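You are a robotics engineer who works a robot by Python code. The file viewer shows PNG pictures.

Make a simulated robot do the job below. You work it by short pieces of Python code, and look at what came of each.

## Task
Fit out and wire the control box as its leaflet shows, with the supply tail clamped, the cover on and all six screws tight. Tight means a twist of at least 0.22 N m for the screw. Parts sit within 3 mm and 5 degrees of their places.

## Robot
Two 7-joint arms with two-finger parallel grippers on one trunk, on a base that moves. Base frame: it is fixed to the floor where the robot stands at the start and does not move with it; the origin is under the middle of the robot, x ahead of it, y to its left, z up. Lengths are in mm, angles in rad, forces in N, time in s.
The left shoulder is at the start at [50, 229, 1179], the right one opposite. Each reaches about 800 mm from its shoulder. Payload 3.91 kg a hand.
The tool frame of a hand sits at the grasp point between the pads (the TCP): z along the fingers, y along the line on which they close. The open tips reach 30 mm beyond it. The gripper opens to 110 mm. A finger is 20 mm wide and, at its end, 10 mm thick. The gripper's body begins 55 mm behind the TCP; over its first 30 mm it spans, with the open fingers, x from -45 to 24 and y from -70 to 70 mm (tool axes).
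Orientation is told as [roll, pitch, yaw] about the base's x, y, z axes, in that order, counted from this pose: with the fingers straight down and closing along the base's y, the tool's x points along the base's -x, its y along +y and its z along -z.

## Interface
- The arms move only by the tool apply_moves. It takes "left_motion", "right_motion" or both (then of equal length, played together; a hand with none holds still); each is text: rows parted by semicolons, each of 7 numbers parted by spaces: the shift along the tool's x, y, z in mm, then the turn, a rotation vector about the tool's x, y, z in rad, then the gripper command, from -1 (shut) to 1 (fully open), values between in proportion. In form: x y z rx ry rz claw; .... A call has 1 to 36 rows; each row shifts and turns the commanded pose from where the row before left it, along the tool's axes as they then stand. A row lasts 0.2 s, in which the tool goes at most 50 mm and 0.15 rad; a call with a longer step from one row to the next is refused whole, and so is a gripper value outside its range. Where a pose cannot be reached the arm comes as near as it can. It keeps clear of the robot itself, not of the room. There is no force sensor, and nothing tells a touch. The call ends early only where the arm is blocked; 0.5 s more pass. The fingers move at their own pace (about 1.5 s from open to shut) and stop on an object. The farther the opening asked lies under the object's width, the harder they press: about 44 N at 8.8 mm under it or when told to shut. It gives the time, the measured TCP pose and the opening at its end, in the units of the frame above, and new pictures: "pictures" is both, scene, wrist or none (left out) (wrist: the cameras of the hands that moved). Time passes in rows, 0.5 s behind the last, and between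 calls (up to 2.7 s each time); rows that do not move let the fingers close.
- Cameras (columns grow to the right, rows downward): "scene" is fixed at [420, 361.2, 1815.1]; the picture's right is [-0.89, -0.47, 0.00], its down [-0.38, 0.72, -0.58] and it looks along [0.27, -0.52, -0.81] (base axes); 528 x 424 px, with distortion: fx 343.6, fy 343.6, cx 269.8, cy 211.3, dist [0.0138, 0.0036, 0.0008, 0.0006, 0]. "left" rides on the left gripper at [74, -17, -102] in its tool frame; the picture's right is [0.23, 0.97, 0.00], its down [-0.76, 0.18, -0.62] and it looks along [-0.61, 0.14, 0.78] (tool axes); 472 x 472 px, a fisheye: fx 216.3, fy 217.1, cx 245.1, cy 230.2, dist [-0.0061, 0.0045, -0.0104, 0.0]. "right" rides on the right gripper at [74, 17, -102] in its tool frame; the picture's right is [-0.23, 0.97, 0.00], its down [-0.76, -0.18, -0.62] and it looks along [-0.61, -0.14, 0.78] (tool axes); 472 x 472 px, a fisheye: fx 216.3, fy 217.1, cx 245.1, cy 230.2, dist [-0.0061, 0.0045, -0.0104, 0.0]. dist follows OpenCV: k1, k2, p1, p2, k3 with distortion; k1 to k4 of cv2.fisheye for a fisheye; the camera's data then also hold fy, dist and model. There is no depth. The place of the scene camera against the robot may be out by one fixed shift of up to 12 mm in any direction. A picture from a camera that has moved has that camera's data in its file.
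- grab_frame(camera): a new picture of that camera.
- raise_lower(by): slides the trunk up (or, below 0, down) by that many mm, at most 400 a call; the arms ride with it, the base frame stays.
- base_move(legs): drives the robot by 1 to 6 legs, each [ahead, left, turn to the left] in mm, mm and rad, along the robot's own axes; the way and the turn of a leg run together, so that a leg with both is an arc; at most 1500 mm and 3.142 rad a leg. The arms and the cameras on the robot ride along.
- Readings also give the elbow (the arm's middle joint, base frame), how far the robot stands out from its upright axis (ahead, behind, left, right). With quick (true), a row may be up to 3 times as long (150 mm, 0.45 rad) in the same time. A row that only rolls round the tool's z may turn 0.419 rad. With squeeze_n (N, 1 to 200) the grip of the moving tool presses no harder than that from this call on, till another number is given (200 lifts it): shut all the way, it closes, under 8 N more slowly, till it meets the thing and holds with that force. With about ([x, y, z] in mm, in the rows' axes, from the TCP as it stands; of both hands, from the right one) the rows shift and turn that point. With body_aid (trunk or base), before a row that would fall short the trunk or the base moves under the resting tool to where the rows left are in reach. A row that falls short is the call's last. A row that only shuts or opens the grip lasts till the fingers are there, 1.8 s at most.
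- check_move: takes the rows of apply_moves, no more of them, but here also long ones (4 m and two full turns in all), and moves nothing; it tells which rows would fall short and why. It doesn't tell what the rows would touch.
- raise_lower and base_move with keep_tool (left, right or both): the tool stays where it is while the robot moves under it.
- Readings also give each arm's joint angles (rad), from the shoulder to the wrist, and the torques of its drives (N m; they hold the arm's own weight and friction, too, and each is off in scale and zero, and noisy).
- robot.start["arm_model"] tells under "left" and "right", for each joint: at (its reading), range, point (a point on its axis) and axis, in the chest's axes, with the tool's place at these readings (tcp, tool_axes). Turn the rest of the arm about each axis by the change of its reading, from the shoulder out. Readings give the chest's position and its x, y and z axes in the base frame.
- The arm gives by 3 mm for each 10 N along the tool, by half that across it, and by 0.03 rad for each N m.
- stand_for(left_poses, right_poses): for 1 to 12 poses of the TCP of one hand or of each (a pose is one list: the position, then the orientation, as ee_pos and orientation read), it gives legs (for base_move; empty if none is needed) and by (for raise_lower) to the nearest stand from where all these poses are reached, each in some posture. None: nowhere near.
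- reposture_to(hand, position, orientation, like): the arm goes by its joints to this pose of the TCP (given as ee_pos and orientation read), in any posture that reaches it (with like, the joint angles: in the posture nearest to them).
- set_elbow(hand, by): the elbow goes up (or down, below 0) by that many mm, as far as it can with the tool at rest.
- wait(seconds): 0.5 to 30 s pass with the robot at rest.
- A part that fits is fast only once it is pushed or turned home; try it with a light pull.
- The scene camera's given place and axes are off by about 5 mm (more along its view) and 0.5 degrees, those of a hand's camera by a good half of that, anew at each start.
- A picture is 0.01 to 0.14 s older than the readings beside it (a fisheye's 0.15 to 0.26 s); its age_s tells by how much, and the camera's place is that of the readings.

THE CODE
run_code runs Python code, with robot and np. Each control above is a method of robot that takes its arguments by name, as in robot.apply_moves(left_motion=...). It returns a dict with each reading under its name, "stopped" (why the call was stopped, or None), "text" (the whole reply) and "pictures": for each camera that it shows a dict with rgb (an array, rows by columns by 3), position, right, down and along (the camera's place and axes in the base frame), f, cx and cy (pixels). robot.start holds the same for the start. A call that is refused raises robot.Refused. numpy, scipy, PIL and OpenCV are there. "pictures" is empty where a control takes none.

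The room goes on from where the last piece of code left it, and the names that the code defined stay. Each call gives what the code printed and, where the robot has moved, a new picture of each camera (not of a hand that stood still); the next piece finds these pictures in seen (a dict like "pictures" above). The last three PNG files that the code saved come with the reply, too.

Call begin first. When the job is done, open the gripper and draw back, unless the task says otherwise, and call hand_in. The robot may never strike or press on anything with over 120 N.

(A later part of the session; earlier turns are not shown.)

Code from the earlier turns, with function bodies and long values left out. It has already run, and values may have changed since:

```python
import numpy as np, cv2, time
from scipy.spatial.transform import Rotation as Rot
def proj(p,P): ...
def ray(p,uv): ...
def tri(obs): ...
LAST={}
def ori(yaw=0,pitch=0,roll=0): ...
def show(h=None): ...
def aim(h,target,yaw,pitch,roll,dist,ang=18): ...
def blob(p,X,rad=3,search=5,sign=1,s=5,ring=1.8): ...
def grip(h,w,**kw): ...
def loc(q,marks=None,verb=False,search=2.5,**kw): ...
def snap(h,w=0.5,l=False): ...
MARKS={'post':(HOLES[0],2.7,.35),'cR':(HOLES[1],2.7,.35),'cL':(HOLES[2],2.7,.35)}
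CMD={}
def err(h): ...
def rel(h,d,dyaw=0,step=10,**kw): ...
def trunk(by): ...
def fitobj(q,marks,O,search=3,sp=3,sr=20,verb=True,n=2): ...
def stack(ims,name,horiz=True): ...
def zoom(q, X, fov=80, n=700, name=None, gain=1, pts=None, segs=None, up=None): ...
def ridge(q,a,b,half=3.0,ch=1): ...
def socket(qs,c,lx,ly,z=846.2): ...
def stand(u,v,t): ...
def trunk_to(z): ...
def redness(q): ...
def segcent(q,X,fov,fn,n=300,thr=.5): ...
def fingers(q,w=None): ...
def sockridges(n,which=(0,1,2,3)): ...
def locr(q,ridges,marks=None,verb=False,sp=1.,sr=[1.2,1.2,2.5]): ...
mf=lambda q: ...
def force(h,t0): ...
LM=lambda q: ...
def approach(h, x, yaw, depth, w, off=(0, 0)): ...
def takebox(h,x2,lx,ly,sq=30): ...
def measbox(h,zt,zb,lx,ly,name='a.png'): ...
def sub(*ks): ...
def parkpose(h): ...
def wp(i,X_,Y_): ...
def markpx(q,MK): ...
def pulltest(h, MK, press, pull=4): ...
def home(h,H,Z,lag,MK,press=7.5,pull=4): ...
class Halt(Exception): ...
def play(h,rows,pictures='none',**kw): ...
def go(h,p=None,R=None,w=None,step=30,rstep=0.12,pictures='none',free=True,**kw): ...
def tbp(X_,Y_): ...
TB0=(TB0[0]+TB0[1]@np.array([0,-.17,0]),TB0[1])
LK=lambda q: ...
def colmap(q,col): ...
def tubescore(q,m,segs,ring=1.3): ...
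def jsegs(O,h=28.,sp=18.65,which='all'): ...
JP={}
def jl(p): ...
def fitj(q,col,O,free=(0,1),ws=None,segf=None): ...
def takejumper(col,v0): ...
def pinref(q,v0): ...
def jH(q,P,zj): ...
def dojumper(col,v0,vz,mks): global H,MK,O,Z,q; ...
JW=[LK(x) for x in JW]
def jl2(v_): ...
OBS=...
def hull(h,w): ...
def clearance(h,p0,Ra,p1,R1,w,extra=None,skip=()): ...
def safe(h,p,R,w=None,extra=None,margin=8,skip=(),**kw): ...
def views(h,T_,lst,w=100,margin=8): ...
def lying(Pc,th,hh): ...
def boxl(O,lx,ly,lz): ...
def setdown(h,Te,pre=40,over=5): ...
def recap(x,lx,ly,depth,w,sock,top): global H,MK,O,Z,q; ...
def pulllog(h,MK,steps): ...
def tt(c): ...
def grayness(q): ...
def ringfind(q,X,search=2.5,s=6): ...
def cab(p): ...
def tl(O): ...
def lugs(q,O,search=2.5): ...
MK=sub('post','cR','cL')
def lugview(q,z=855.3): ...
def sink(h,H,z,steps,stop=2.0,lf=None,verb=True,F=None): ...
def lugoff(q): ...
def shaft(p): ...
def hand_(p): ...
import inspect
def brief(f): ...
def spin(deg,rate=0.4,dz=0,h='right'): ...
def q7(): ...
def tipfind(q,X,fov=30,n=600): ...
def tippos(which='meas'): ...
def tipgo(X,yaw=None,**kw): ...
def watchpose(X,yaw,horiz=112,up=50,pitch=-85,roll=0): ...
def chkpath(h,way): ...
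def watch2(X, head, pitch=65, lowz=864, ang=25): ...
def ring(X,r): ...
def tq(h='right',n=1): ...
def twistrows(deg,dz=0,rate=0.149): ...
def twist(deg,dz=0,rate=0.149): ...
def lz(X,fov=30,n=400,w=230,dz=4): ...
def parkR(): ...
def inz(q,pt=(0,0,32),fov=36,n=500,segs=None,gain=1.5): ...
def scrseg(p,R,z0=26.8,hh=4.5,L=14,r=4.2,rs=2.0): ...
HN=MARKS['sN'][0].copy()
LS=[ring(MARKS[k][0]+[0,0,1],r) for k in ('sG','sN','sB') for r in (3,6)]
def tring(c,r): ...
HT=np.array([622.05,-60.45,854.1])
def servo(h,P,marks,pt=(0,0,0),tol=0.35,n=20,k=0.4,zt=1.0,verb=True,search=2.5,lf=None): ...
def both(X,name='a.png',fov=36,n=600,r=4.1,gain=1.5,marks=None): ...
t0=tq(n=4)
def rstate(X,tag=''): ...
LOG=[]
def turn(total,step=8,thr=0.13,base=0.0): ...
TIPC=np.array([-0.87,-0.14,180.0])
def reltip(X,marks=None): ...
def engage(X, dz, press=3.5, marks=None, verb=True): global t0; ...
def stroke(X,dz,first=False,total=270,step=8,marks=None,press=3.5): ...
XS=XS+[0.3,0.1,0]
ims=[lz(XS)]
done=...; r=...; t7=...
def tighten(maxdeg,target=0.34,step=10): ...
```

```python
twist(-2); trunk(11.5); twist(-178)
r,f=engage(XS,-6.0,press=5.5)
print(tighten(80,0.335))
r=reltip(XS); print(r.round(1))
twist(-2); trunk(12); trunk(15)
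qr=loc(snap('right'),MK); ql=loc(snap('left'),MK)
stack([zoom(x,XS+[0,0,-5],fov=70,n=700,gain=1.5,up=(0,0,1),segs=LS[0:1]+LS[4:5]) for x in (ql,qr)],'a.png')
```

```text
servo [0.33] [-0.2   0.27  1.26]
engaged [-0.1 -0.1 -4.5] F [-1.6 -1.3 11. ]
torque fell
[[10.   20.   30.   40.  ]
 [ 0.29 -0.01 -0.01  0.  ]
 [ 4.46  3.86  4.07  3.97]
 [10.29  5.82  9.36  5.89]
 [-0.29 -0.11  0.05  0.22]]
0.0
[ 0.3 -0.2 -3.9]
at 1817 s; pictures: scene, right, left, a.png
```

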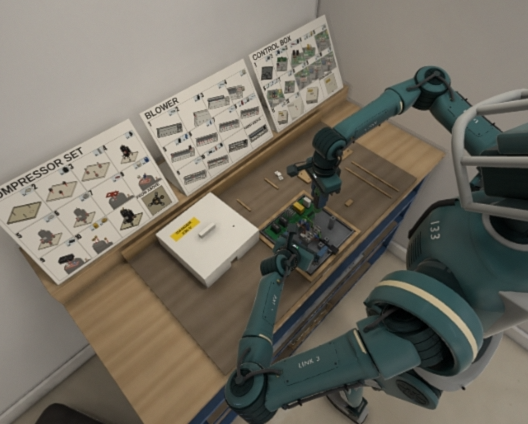

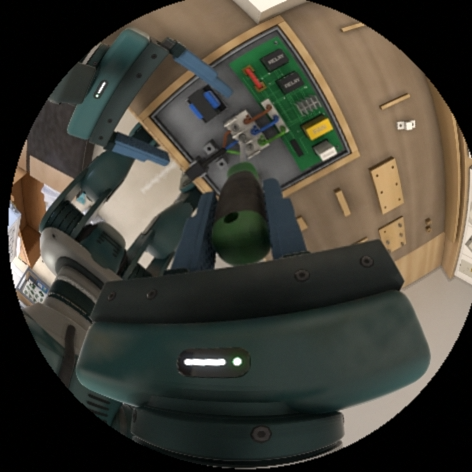

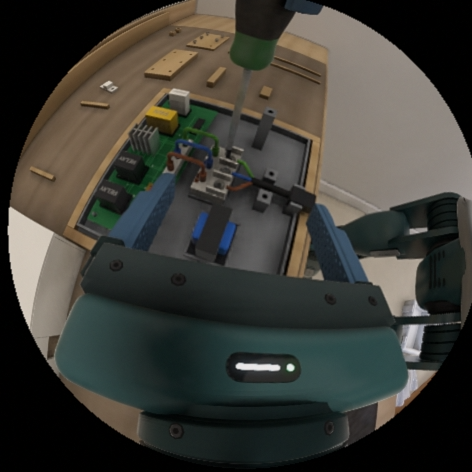

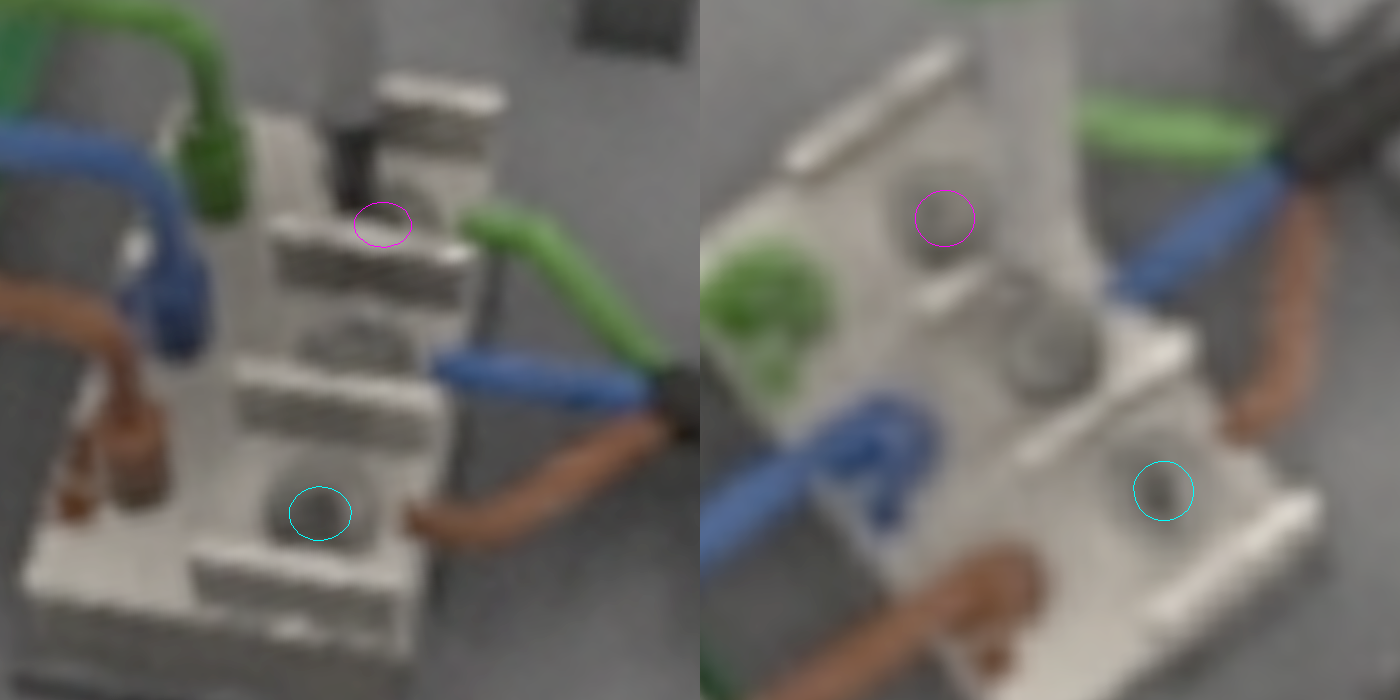

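```python
trunk(-20)
twist(-38-90)
r,f=engage(XS,-6.0,press=6)
out=[]
for k in range(24):
    twist(5,rate=0.09); t7=tq(n=2)[6]-t0[6]
    out.append((5*(k+1),t7,tippos()[2]-XS[2],force('right',t0)[2]))
    if t7>0.24: break
print(np.array(out).T.round(2)); print(reltip(XS).round(1),q7())
stack([lz(XS,w=400)],'a.png')
```

```text
servo [0.32, 1.56, 1.54, 0.52] [-0.52  0.04  0.22]
engaged [ 0.1  0.  -5.6] F [-2.  -1.7 12.2]
[[ 5.  ]
 [ 0.63]
 [-5.7 ]
 [10.32]]
[ 0.  -0.  -5.9] -1.953
at 1830 s; pictures: scene, right, left, a.png
```

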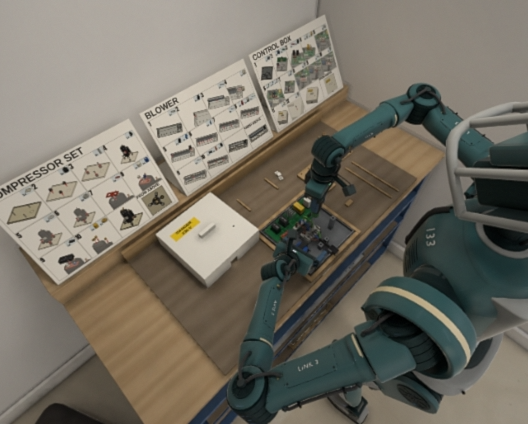

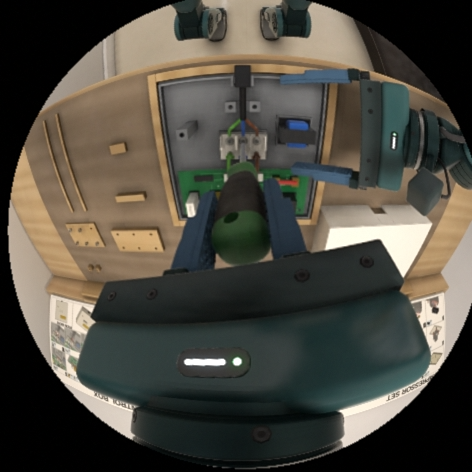

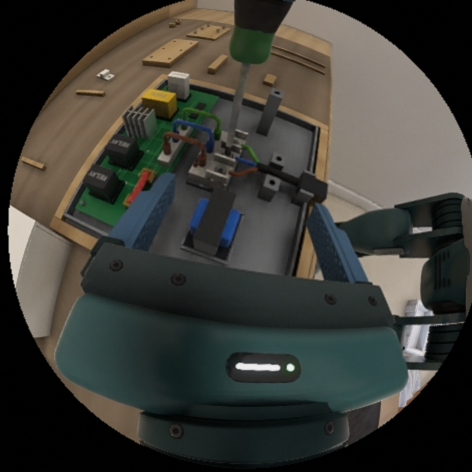

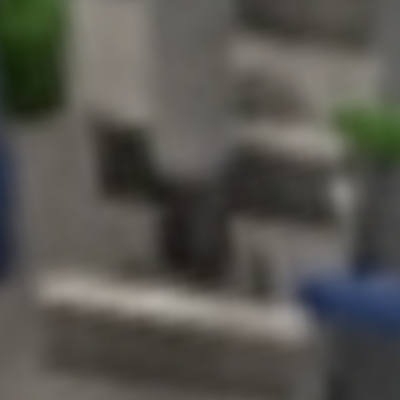

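```python
twist(-4,rate=0.09); print(tq(n=2)[6]-t0[6])
trunk(12); trunk(20)
DONE={'N':0.63}
qr=loc(snap('right'),MK)
tipgo(XS+[0,0,80],None,step=20)
go('right',(540,-290,1160),ori(-100)); show('right')
p,R=CMD['left']
safe('left',p+[0,30,50],ori(100,30))
safe('left',(610,-20,1000),ori(30),w=100)
safe('left',HT+[-25,0,95],ori(0),w=30)
q=loc(snap('left'),MK,True)
for k in ('sG','sB'):
    P,uv,sc=blob(q,MARKS[k][0]+[0,0,0.4],2.4,2,1); print(k,(P-MARKS[k][0]).round(2),round(sc,2))
stack([zoom(q,HN,fov=70,n=800,gain=1.5,segs=LS),zoom(q,HN,fov=70,n=800,gain=1.5)],'a.png')
```

```text
-0.0016666666666666661
NOTE right off by [ 6.1 -2.2 -2.7  0.2  1.   0.5]
right [ 546.2 -292.2 1157.1] rpy [  -0.1    0.  -100. ] w 32.4 q [ 2.08  1.07 -1.7   2.18 -1.19  1.69 -0.27] el [ 404. -551. 1308.]
loc ['post', 'cR', 'cL'] [-0.64  0.73 -0.57 -0.33  0.49  1.05] res 0.26
sG [2.1 0.7 0.4] 0.22
sB [-0.45  2.1   0.4 ] 0.19
at 1845 s; pictures: scene, right, left, a.png
```

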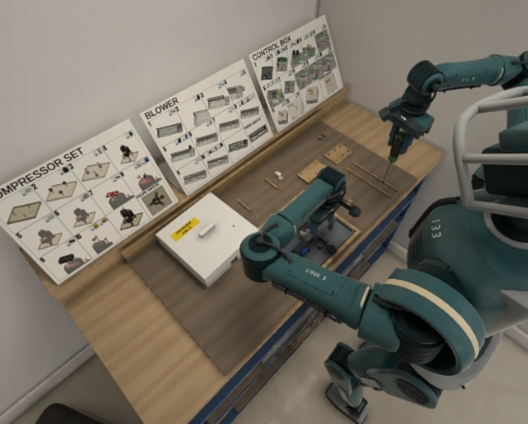

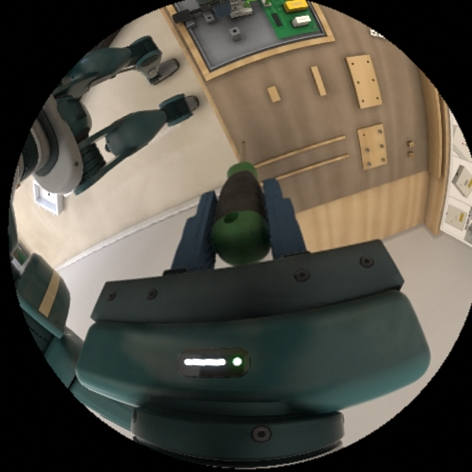

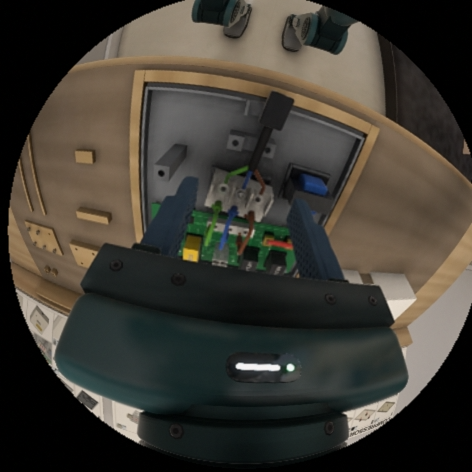

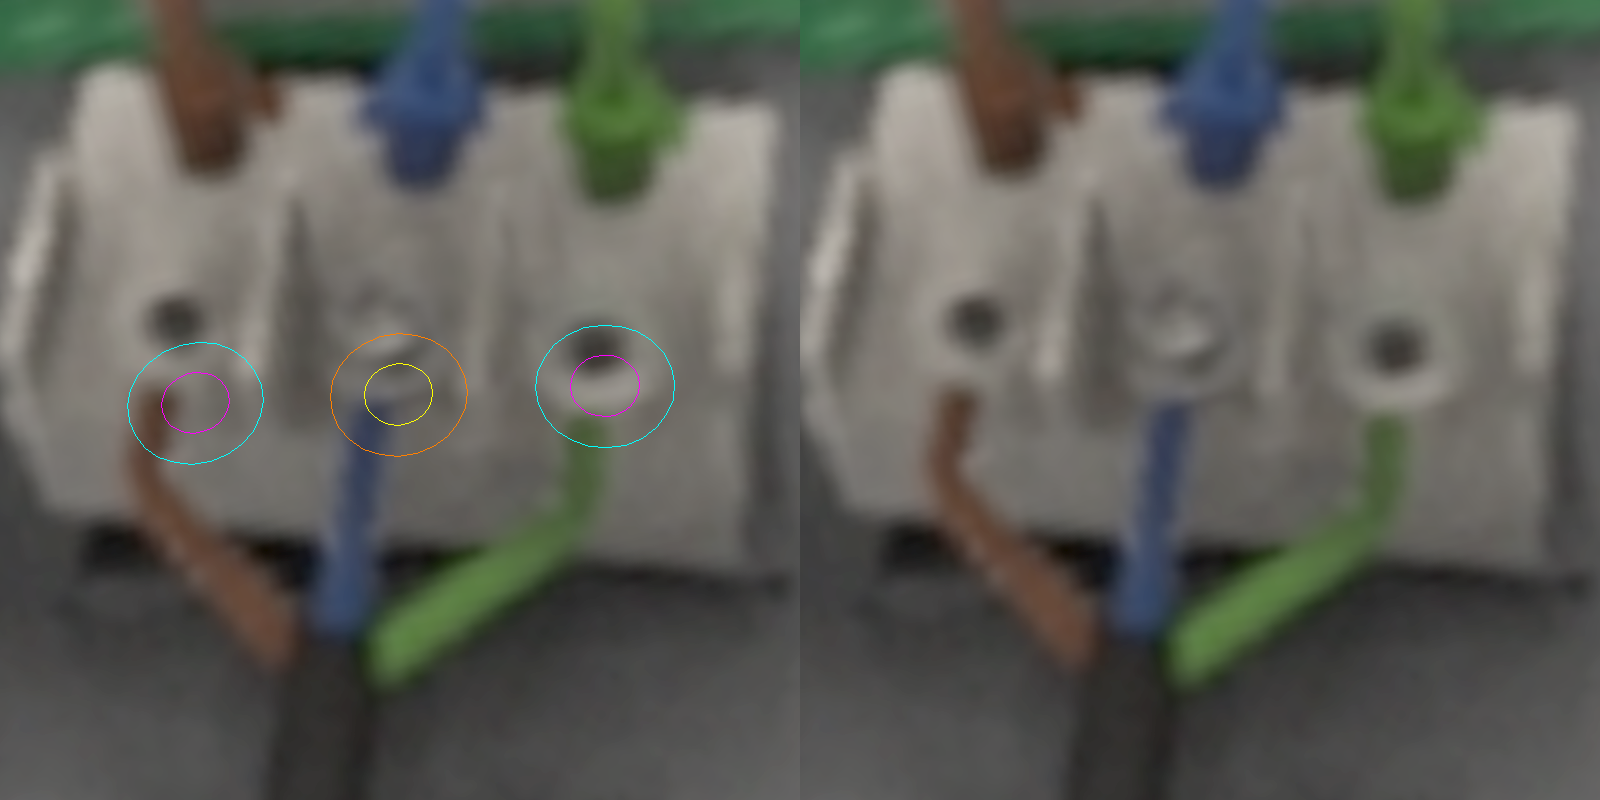

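```python
qL=q
stack([zoom(qr,XS+[-10,0,-5],fov=150,n=800,gain=1.3,segs=LS),zoom(qL,XS+[-10,0,-5],fov=150,n=800,gain=1.5,segs=LS)],'a.png')
print(qr.get('loc'),qr['position'],qL['position'])
print(MARKS.keys())
```

```text
(array([-0.16 ,  0.183, -0.745, -0.051,  0.15 ,  0.42 ]), array([ 0.266,  0.043, -0.001,  0.012, -0.214, -0.098])) [ 545.594  -59.848 1167.186] [ 520.785  -77.22  1050.573]
dict_keys(['post', 'cR', 'cL', 'hL', 'hM', 'hR', 'd0', 'd1', 'd2', 'd3', 'd4', 'd5', 'd6', 'd7', 'd8', 'd9', 'sG', 'sN', 'sB', 'jG', 'jN', 'jB'])
at 1845 s; pictures: a.png
```

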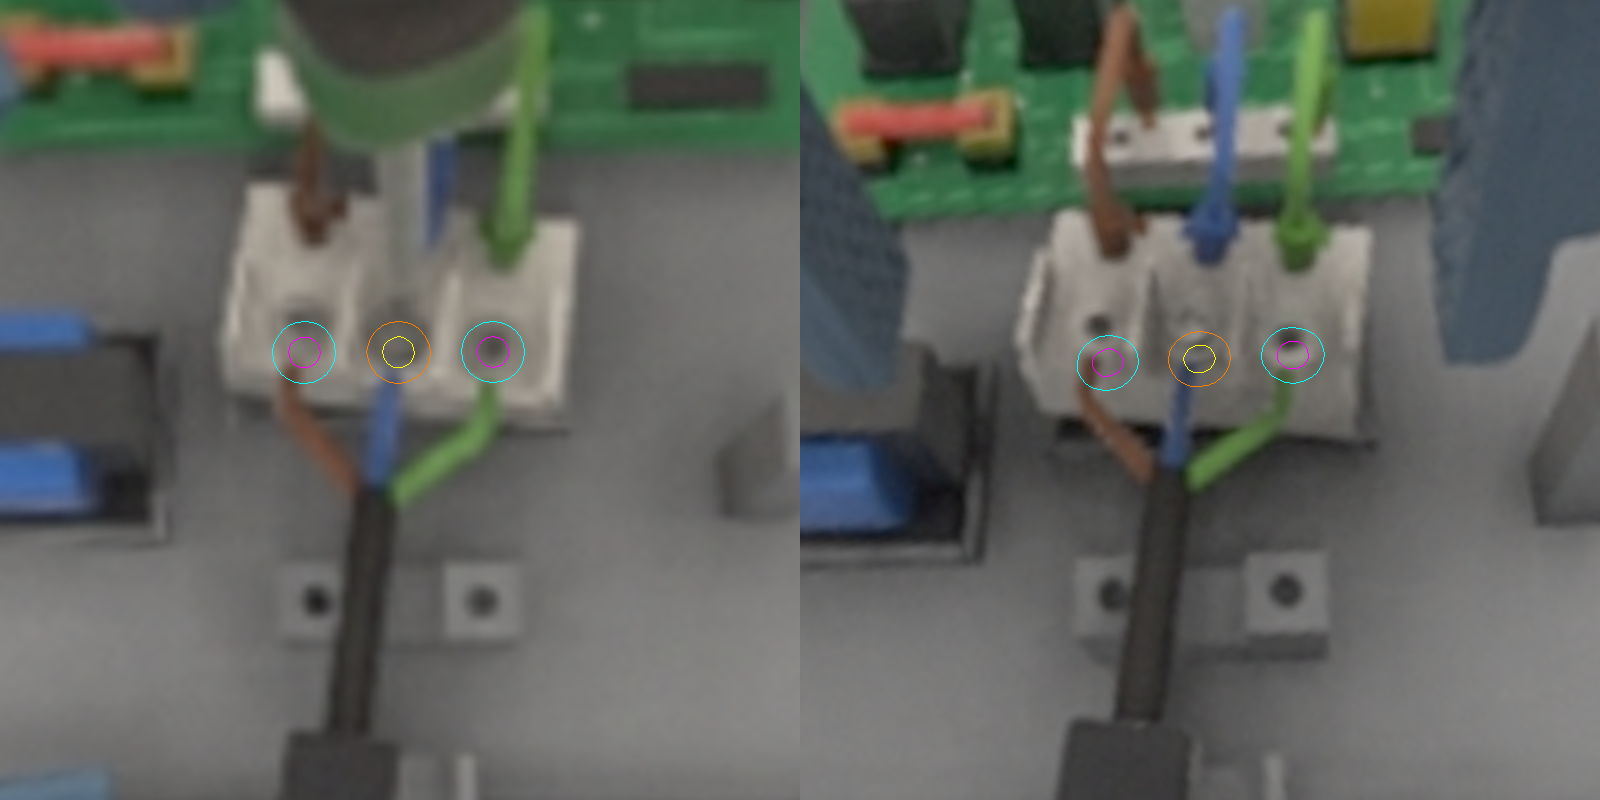

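```python
OBS0=dict(OBS)
OBS['jump']=(630,690,-90,-30,903); OBS['tb']=(605,655,-97,-22,882); OBS['tail']=(515,612,-85,-25,882)
rel('left',(0,0,30),step=20); grip('left',100)
RV=[]
for yaw,pitch,dist,ang in [(0,-25,200,15),(90,20,205,20),(100,55,215,20),(170,10,215,18)]:
    p,R=aim('left',(625,-58,865),yaw,pitch,0,dist,ang)
    try:
        pc,Rc=CMD['left']
        safe('left',(pc+p)/2+[0,0,35],Rot.from_matrix([Rc,R]).mean().as_matrix(),w=100)
        safe('left',p,R,w=100); RV.append(loc(snap('left'),MK,True)); print(RV[-1]['position'])
    except Halt as e: print(yaw,e)
ims=[zoom(x,(625,-58,865),fov=140,n=750,gain=1.3,up=(0,0,1)) for x in RV]
stack(ims[:2],'a.png'); stack(ims[2:],'b.png')
```

```text
loc ['post', 'cR', 'cL'] [ 0.23  0.61  0.17 -0.56  0.13  0.9 ] res 0.28
[ 495.043  -70.628 1017.517]
loc ['post', 'cR', 'cL'] [-1.19 -0.11 -0.49  0.12  0.63  0.76] res 0.18
[ 639.821  -56.624 1069.454]
loc ['post', 'cR', 'cL'] [-0.22 -0.34  0.03  0.19  0.55  0.77] res 0.33
[ 619.601   66.915 1042.417]
loc ['post', 'cR', 'cL'] [-0.9   0.31 -0.96  0.29  0.75  0.91] res 0.28
[ 655.785  -50.012 1077.939]
at 1863 s; pictures: scene, left, a.png, b.png
```

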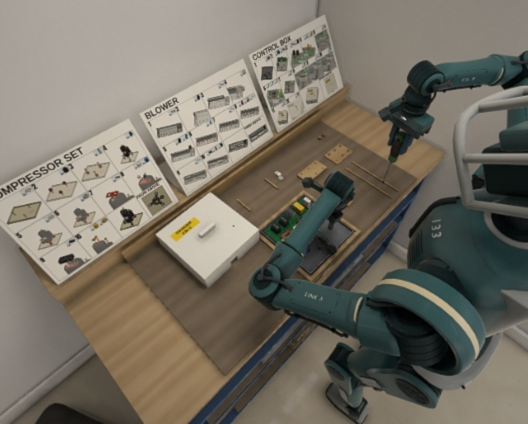

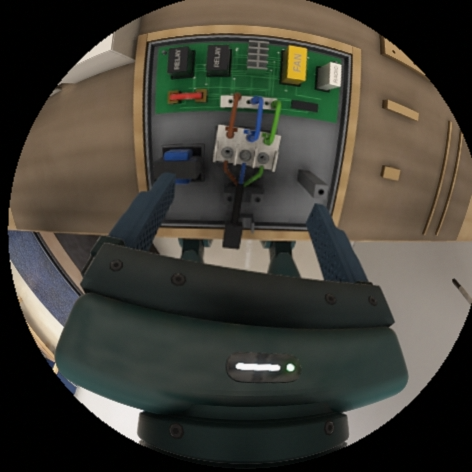

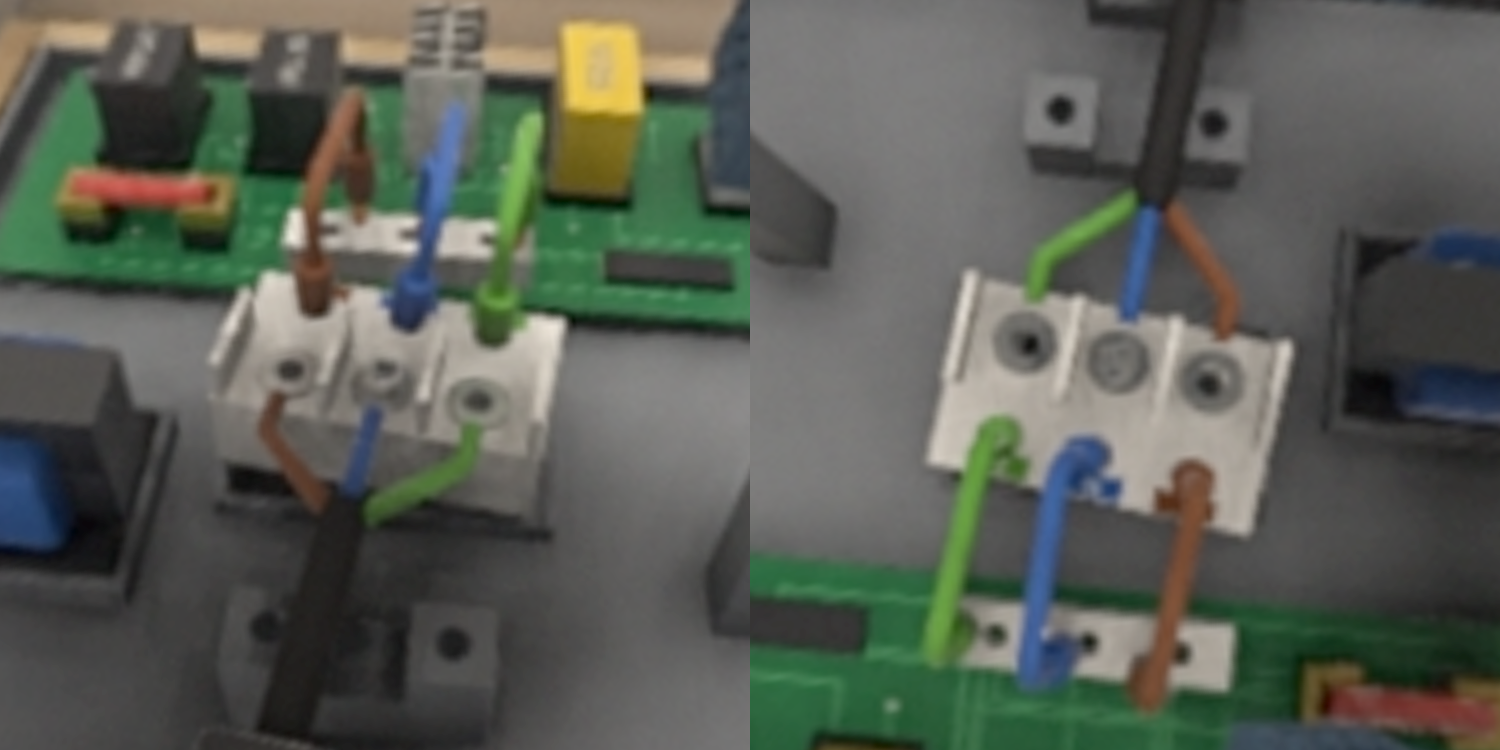

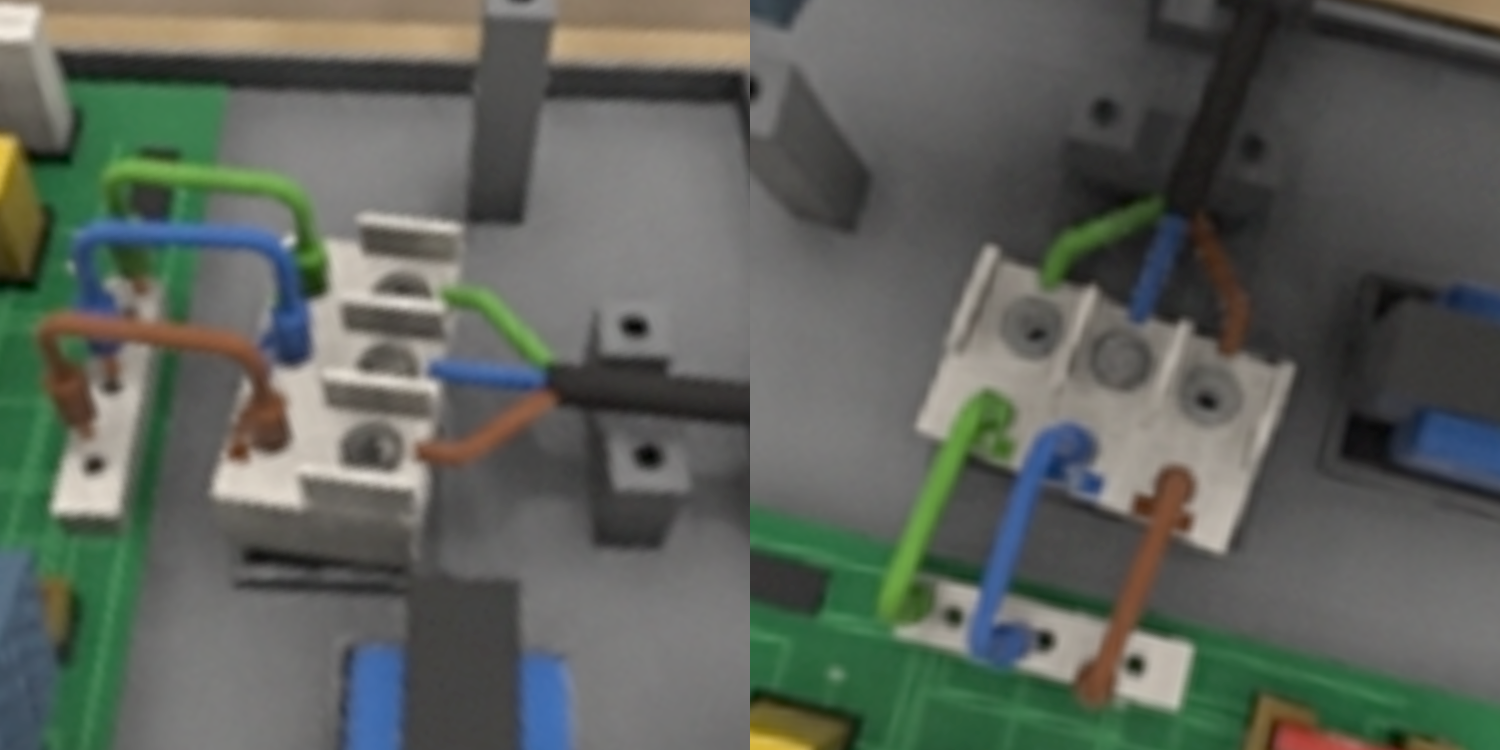

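```python
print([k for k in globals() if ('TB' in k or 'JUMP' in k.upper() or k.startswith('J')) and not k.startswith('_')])
for k in ('hL','hM','hR','jG','jN','jB'): print(k,MARKS[k])
ims=[zoom(x,(655,-60,865),fov=90,n=800,gain=1.3,up=(0,0,1)) for x in RV]
stack([ims[0],ims[2]],'a.png'); stack([ims[1],ims[3]],'b.png')
```

```text
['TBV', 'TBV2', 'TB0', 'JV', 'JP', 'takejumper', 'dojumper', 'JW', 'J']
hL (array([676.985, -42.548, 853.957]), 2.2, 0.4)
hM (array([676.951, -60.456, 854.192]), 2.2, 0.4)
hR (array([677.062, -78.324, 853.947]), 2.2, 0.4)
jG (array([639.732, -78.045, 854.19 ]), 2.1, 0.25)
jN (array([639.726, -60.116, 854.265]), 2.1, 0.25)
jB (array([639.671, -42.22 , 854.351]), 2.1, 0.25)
at 1863 s; pictures: a.png, b.png
```

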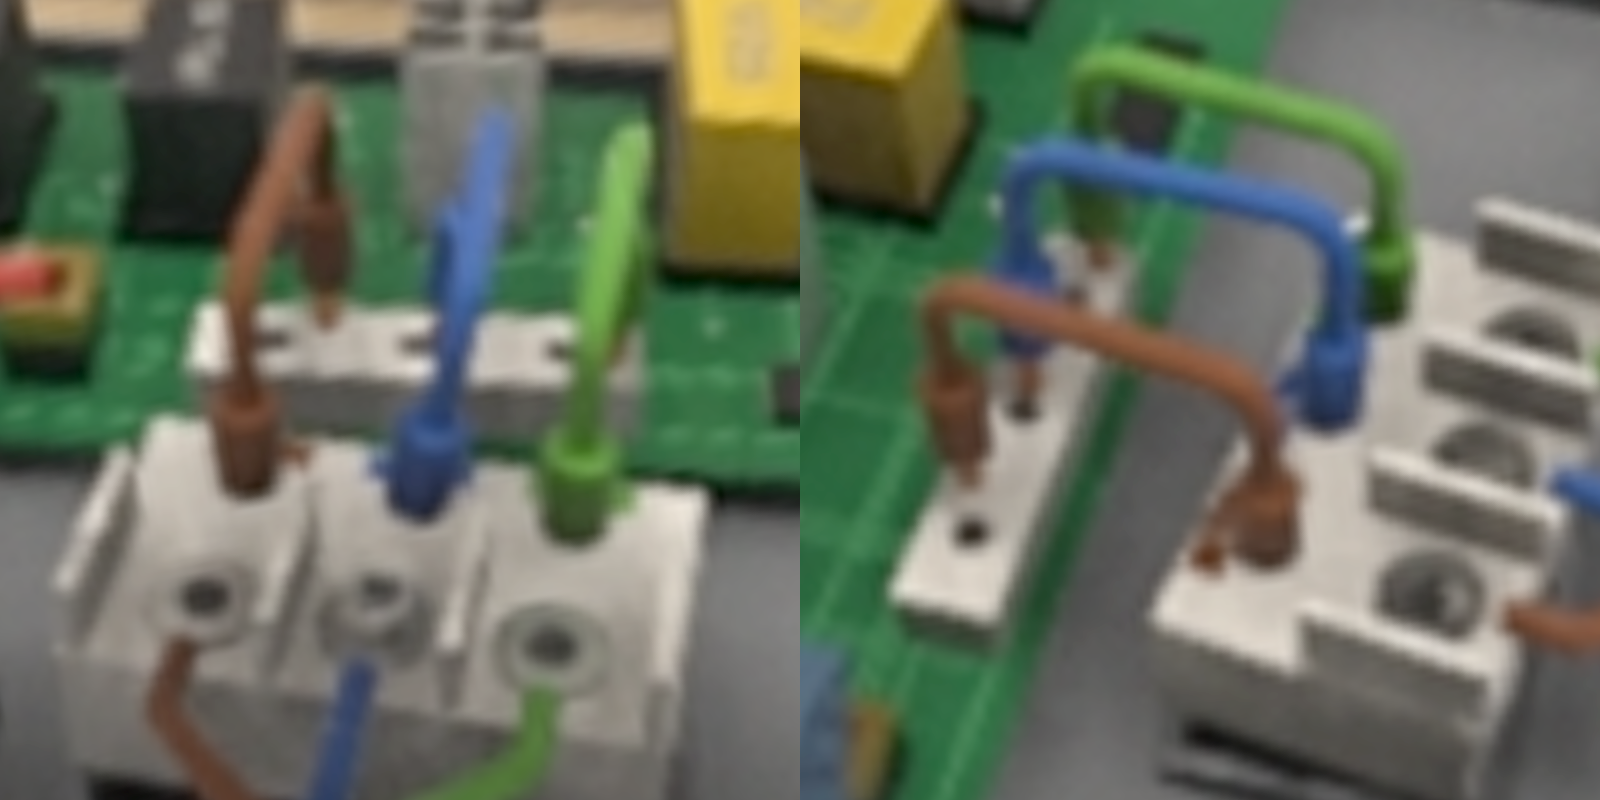

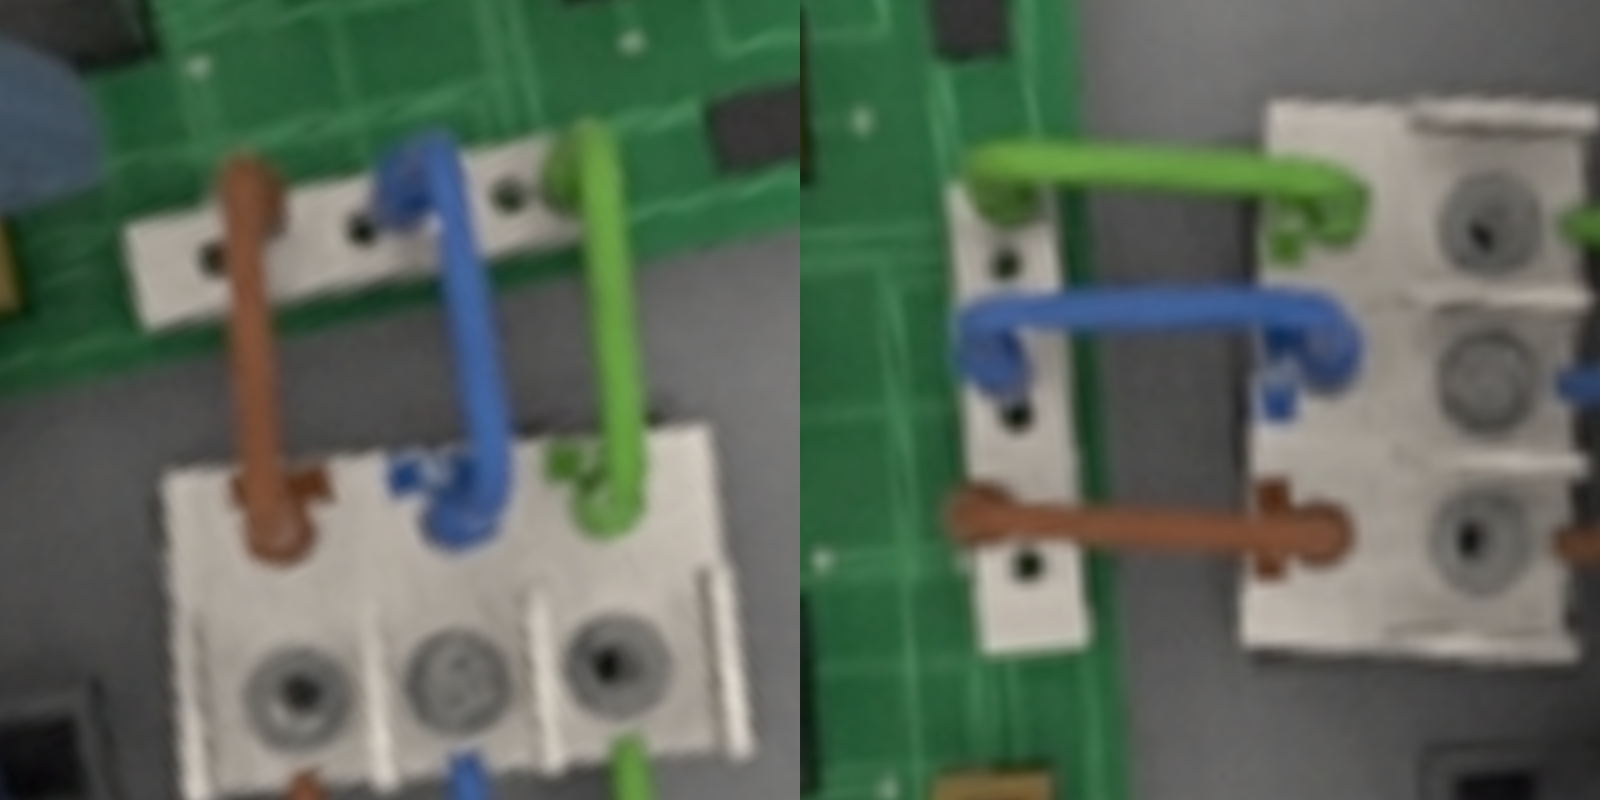

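```python
brief(takejumper); brief(dojumper)
print(JP if not isinstance(JP,list) or len(str(JP))<1500 else type(JP))
print(type(JW), TB0)
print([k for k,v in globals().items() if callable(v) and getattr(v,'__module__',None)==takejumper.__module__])
```

```text
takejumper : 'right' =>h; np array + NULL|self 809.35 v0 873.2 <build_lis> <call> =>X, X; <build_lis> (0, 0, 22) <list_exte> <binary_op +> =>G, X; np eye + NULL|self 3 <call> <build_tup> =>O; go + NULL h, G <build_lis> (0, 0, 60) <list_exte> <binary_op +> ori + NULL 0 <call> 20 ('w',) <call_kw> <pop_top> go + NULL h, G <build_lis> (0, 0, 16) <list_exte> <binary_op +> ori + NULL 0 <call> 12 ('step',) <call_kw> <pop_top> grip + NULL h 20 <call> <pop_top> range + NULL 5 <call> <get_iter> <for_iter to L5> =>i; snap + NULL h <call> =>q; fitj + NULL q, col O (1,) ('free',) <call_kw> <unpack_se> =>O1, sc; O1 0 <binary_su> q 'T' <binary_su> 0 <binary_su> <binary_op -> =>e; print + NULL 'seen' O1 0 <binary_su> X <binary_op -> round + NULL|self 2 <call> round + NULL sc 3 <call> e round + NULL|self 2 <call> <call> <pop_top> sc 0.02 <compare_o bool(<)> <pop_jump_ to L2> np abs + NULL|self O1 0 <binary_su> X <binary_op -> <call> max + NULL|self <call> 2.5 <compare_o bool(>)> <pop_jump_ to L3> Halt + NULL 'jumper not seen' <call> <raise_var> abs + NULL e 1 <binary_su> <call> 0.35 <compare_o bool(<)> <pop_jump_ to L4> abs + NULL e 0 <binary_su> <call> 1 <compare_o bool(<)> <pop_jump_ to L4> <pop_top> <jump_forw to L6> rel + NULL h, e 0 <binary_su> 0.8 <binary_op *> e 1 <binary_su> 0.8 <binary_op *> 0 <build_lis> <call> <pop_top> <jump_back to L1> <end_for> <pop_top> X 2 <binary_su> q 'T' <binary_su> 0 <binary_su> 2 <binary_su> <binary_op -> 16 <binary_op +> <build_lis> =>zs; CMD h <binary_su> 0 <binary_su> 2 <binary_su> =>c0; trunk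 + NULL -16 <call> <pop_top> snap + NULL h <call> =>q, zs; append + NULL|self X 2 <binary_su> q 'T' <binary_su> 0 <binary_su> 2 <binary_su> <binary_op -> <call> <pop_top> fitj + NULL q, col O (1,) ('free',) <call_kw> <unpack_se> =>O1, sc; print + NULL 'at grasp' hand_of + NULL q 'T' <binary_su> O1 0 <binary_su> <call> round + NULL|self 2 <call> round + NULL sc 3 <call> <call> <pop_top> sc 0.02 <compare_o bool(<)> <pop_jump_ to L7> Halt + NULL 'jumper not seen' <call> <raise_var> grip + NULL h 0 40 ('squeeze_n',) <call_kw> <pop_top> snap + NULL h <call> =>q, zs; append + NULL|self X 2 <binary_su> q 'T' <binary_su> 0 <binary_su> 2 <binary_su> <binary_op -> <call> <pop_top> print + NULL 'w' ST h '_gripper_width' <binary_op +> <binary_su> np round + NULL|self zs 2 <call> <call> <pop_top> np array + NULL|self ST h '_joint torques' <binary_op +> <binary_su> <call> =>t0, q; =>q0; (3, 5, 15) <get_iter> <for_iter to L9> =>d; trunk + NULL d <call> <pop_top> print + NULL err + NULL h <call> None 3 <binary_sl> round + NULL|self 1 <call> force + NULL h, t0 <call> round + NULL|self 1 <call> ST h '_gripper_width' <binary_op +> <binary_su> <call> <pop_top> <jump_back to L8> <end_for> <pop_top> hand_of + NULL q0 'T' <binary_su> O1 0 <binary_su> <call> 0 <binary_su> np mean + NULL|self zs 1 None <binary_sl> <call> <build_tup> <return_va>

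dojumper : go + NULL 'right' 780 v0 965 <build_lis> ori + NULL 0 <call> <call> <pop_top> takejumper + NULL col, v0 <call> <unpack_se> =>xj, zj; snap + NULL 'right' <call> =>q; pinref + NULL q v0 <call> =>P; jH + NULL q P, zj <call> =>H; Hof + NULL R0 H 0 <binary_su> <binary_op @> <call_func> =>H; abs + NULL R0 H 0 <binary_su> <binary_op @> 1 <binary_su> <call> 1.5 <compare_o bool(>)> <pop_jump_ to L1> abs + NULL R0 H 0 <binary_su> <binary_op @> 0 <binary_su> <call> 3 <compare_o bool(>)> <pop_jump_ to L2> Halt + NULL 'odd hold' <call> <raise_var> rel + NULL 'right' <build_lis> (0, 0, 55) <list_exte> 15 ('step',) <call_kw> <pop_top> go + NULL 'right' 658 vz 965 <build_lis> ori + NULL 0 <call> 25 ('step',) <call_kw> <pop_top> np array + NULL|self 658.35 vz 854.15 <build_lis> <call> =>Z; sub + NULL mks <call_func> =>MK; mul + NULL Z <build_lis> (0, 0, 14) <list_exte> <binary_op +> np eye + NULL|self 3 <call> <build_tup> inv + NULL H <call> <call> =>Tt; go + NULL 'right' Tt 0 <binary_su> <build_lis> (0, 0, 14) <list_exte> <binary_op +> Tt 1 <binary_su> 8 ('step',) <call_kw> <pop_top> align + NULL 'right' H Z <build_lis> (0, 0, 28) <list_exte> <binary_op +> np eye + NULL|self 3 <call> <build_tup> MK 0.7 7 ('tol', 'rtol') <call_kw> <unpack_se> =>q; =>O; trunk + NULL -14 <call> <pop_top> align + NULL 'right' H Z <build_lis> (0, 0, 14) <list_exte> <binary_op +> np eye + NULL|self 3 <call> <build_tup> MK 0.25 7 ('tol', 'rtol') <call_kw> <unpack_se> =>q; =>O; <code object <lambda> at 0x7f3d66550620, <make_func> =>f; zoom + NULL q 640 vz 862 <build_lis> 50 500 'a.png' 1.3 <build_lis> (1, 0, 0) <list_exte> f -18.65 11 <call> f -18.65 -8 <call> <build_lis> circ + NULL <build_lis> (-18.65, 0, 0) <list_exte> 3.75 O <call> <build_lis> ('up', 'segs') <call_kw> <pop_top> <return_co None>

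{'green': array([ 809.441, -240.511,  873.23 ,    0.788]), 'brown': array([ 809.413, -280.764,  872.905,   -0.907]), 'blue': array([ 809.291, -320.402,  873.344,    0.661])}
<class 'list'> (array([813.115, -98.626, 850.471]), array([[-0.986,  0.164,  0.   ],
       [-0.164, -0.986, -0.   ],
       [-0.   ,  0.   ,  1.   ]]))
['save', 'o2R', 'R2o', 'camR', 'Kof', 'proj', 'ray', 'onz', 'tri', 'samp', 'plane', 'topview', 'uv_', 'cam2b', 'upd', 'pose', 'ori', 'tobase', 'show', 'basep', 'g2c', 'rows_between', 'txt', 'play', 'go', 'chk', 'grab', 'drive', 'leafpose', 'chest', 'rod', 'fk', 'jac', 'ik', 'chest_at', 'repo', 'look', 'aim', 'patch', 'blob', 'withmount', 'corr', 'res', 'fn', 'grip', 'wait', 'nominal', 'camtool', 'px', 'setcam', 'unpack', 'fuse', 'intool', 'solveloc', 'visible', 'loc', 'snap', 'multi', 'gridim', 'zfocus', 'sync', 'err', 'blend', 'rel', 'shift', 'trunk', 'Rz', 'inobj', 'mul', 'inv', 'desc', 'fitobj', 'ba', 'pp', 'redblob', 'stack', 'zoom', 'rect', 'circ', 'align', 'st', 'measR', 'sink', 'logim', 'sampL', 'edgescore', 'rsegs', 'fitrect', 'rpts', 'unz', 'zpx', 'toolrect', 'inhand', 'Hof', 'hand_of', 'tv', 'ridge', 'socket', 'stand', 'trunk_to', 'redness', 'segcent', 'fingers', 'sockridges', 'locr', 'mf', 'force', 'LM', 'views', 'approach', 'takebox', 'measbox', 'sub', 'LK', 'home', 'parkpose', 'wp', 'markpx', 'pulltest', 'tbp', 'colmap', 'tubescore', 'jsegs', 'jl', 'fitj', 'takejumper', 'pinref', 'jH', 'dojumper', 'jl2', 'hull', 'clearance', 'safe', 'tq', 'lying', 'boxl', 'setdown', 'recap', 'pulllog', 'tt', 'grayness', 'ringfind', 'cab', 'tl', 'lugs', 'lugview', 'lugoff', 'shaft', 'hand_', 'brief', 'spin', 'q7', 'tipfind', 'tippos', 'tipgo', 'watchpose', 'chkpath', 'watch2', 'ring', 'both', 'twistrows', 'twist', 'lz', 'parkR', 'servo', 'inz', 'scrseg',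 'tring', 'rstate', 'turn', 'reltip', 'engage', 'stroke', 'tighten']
at 1863 s; pictures: none, as the robot has not moved
```

```python
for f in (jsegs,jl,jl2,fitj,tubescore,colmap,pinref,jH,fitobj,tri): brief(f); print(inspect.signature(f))
```

```text
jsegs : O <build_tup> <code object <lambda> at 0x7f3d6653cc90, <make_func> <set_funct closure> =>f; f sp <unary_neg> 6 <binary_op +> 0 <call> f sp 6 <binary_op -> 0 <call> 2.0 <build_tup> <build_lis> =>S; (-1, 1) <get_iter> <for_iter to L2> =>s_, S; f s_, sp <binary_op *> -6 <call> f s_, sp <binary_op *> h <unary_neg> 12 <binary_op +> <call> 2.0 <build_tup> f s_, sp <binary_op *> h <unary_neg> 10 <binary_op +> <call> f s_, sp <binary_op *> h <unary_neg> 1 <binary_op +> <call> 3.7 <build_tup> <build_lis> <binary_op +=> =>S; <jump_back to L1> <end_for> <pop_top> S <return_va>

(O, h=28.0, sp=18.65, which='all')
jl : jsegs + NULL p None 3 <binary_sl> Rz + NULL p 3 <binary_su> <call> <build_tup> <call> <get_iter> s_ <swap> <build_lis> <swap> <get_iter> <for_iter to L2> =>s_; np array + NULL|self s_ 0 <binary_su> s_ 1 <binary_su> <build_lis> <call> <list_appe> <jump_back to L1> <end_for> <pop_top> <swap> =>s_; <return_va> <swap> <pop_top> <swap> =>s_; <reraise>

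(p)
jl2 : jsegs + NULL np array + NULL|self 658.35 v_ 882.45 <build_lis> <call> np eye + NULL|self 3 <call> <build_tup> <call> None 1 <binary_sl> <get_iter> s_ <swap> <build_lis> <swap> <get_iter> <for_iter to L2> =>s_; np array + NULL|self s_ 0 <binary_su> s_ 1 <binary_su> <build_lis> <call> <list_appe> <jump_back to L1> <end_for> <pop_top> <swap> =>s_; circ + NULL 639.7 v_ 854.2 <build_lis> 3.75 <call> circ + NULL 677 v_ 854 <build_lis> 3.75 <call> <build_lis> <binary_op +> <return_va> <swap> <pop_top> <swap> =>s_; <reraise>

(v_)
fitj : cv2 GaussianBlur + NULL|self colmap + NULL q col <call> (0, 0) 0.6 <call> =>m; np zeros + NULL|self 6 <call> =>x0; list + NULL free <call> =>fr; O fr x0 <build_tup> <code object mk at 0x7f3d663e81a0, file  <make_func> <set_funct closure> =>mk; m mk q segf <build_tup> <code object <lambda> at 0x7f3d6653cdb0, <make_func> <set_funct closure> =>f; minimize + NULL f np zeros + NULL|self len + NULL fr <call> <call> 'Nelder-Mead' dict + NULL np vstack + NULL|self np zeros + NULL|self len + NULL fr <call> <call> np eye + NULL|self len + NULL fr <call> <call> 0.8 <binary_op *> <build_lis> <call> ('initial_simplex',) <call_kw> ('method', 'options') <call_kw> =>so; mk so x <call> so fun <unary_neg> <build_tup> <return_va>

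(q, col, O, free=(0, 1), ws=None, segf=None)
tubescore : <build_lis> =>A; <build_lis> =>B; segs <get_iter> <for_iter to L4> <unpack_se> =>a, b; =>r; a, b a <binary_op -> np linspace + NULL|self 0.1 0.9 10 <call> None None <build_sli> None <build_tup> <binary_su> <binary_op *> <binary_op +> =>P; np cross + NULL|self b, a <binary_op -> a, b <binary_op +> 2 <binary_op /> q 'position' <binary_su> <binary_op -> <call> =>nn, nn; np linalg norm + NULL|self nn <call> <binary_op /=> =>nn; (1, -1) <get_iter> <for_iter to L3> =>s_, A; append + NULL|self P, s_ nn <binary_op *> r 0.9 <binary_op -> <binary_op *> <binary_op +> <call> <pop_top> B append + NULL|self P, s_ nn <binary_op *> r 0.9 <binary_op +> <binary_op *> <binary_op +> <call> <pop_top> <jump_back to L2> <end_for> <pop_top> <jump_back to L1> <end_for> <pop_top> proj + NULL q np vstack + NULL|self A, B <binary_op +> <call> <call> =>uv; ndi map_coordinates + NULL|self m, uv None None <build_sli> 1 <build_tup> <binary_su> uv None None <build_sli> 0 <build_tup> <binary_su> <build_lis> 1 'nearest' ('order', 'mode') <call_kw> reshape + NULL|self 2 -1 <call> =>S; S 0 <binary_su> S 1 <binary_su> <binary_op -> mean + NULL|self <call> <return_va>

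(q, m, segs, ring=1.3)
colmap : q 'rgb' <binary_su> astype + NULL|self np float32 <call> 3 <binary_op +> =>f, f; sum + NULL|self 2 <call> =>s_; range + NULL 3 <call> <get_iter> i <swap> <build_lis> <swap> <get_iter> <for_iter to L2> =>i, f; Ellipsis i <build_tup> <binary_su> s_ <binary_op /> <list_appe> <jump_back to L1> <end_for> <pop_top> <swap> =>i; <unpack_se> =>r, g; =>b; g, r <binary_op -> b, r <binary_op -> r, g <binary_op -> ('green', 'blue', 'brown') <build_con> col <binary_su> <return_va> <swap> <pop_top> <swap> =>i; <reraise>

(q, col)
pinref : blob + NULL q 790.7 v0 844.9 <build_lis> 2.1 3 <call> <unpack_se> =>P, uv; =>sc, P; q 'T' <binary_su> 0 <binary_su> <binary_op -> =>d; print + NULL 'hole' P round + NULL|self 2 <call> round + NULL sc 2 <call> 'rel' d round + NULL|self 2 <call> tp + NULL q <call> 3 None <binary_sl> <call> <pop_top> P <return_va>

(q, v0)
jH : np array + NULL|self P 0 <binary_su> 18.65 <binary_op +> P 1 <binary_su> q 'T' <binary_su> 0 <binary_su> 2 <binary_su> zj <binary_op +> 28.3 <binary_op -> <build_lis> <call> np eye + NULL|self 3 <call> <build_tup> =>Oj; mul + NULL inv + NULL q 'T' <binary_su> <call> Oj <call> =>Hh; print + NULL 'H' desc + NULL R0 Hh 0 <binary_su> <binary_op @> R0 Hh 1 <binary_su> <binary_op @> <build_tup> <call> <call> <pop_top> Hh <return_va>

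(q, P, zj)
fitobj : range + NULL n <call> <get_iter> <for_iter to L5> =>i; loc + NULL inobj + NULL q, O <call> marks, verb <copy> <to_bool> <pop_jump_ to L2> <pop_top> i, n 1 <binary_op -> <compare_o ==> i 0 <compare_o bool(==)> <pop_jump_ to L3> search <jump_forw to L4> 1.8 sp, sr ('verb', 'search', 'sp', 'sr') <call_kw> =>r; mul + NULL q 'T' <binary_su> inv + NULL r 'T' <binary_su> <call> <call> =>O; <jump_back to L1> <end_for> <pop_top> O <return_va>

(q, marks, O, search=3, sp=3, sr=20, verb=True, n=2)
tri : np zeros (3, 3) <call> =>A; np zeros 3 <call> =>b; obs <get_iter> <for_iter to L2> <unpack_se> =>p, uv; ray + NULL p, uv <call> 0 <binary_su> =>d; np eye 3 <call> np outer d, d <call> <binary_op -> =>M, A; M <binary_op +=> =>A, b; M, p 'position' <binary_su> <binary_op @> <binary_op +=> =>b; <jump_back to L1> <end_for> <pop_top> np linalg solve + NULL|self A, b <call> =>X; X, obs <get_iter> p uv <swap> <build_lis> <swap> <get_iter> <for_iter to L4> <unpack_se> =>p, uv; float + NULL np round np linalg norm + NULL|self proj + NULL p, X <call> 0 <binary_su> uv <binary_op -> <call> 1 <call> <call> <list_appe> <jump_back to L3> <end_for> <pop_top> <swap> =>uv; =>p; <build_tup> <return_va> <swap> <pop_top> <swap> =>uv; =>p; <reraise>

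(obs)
at 1863 s; pictures: none, as the robot has not moved
```

```python
from scipy.optimize import minimize
def fitjm(qs,col,O,free=range(6),it=2):
    ms=[cv2.GaussianBlur(colmap(q,col),(0,0),0.6) for q in qs]; fr=list(free)
    for _ in range(it):
        def mk(x,O=O):
            y=np.zeros(6); y[fr]=x
            return (O[0]+y[:3],Rot.from_rotvec(y[3:]/25).as_matrix()@O[1])
        f=lambda x:-np.mean([tubescore(q,m,jsegs(mk(x))) for q,m in zip(qs,ms)])
        so=minimize(f,np.zeros(len(fr)),method='Nelder-Mead',options=dict(initial_simplex=np.vstack([np.zeros(len(fr)),np.eye(len(fr))*1.2]),maxfev=900,xatol=0.02,fatol=1e-5))
        O=mk(so.x)
    return O,-so.fun
def jdraw(O,pins=True):
    f=lambda x,z:O[0]+O[1]@np.array([x,0,z])
    return [f(-18.65,-36.3),f(-18.65,-3),f(-15,0),f(15,0),f(18.65,-3),f(18.65,-36.3)]
def tri_zoom(qs,pts,X,fov,n):
    obs=[]
    for q,xy in zip(qs,pts):
        if xy is None: continue
        zoom(q,X,fov,n,up=(0,0,1)); v=LAST['v']; obs.append((q,proj(q,v['position']+ray(v,xy)[0]*200)[0]))
    return tri(obs)
Xz=(655,-60,865)
JN={}
for col,near,far,top in (('brown',[(247,470),(278,535),(465,540),(525,535)],[(325,325),None,(170,485),None],None),('blue',[(420,495),(460,510),(530,405),(522,360)],[None,(400,200),(228,398),(198,370)],None),('green',[(578,520),(607,500),(585,300),(532,215)],[(618,358),None,(300,265),None],None)):
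    print(col,tri_zoom(RV,near,Xz,90,800),tri_zoom(RV,far,Xz,90,800))
```

```text
brown (array([642.825, -43.798, 865.142]), [0.5, 0.5, 0.4, 0.7]) (array([679.53 , -48.961, 853.899]), [0.0, 0.0])
blue (array([640.986, -63.516, 864.442]), [0.4, 0.6, 0.3, 0.2]) (array([679.177, -65.964, 849.088]), [0.9, 0.6, 0.3])
green (array([638.442, -80.081, 864.421]), [0.1, 0.6, 0.4, 0.4]) (array([675.254, -85.35 , 853.945]), [0.4, 0.4])
at 1863 s; pictures: none, as the robot has not moved
```

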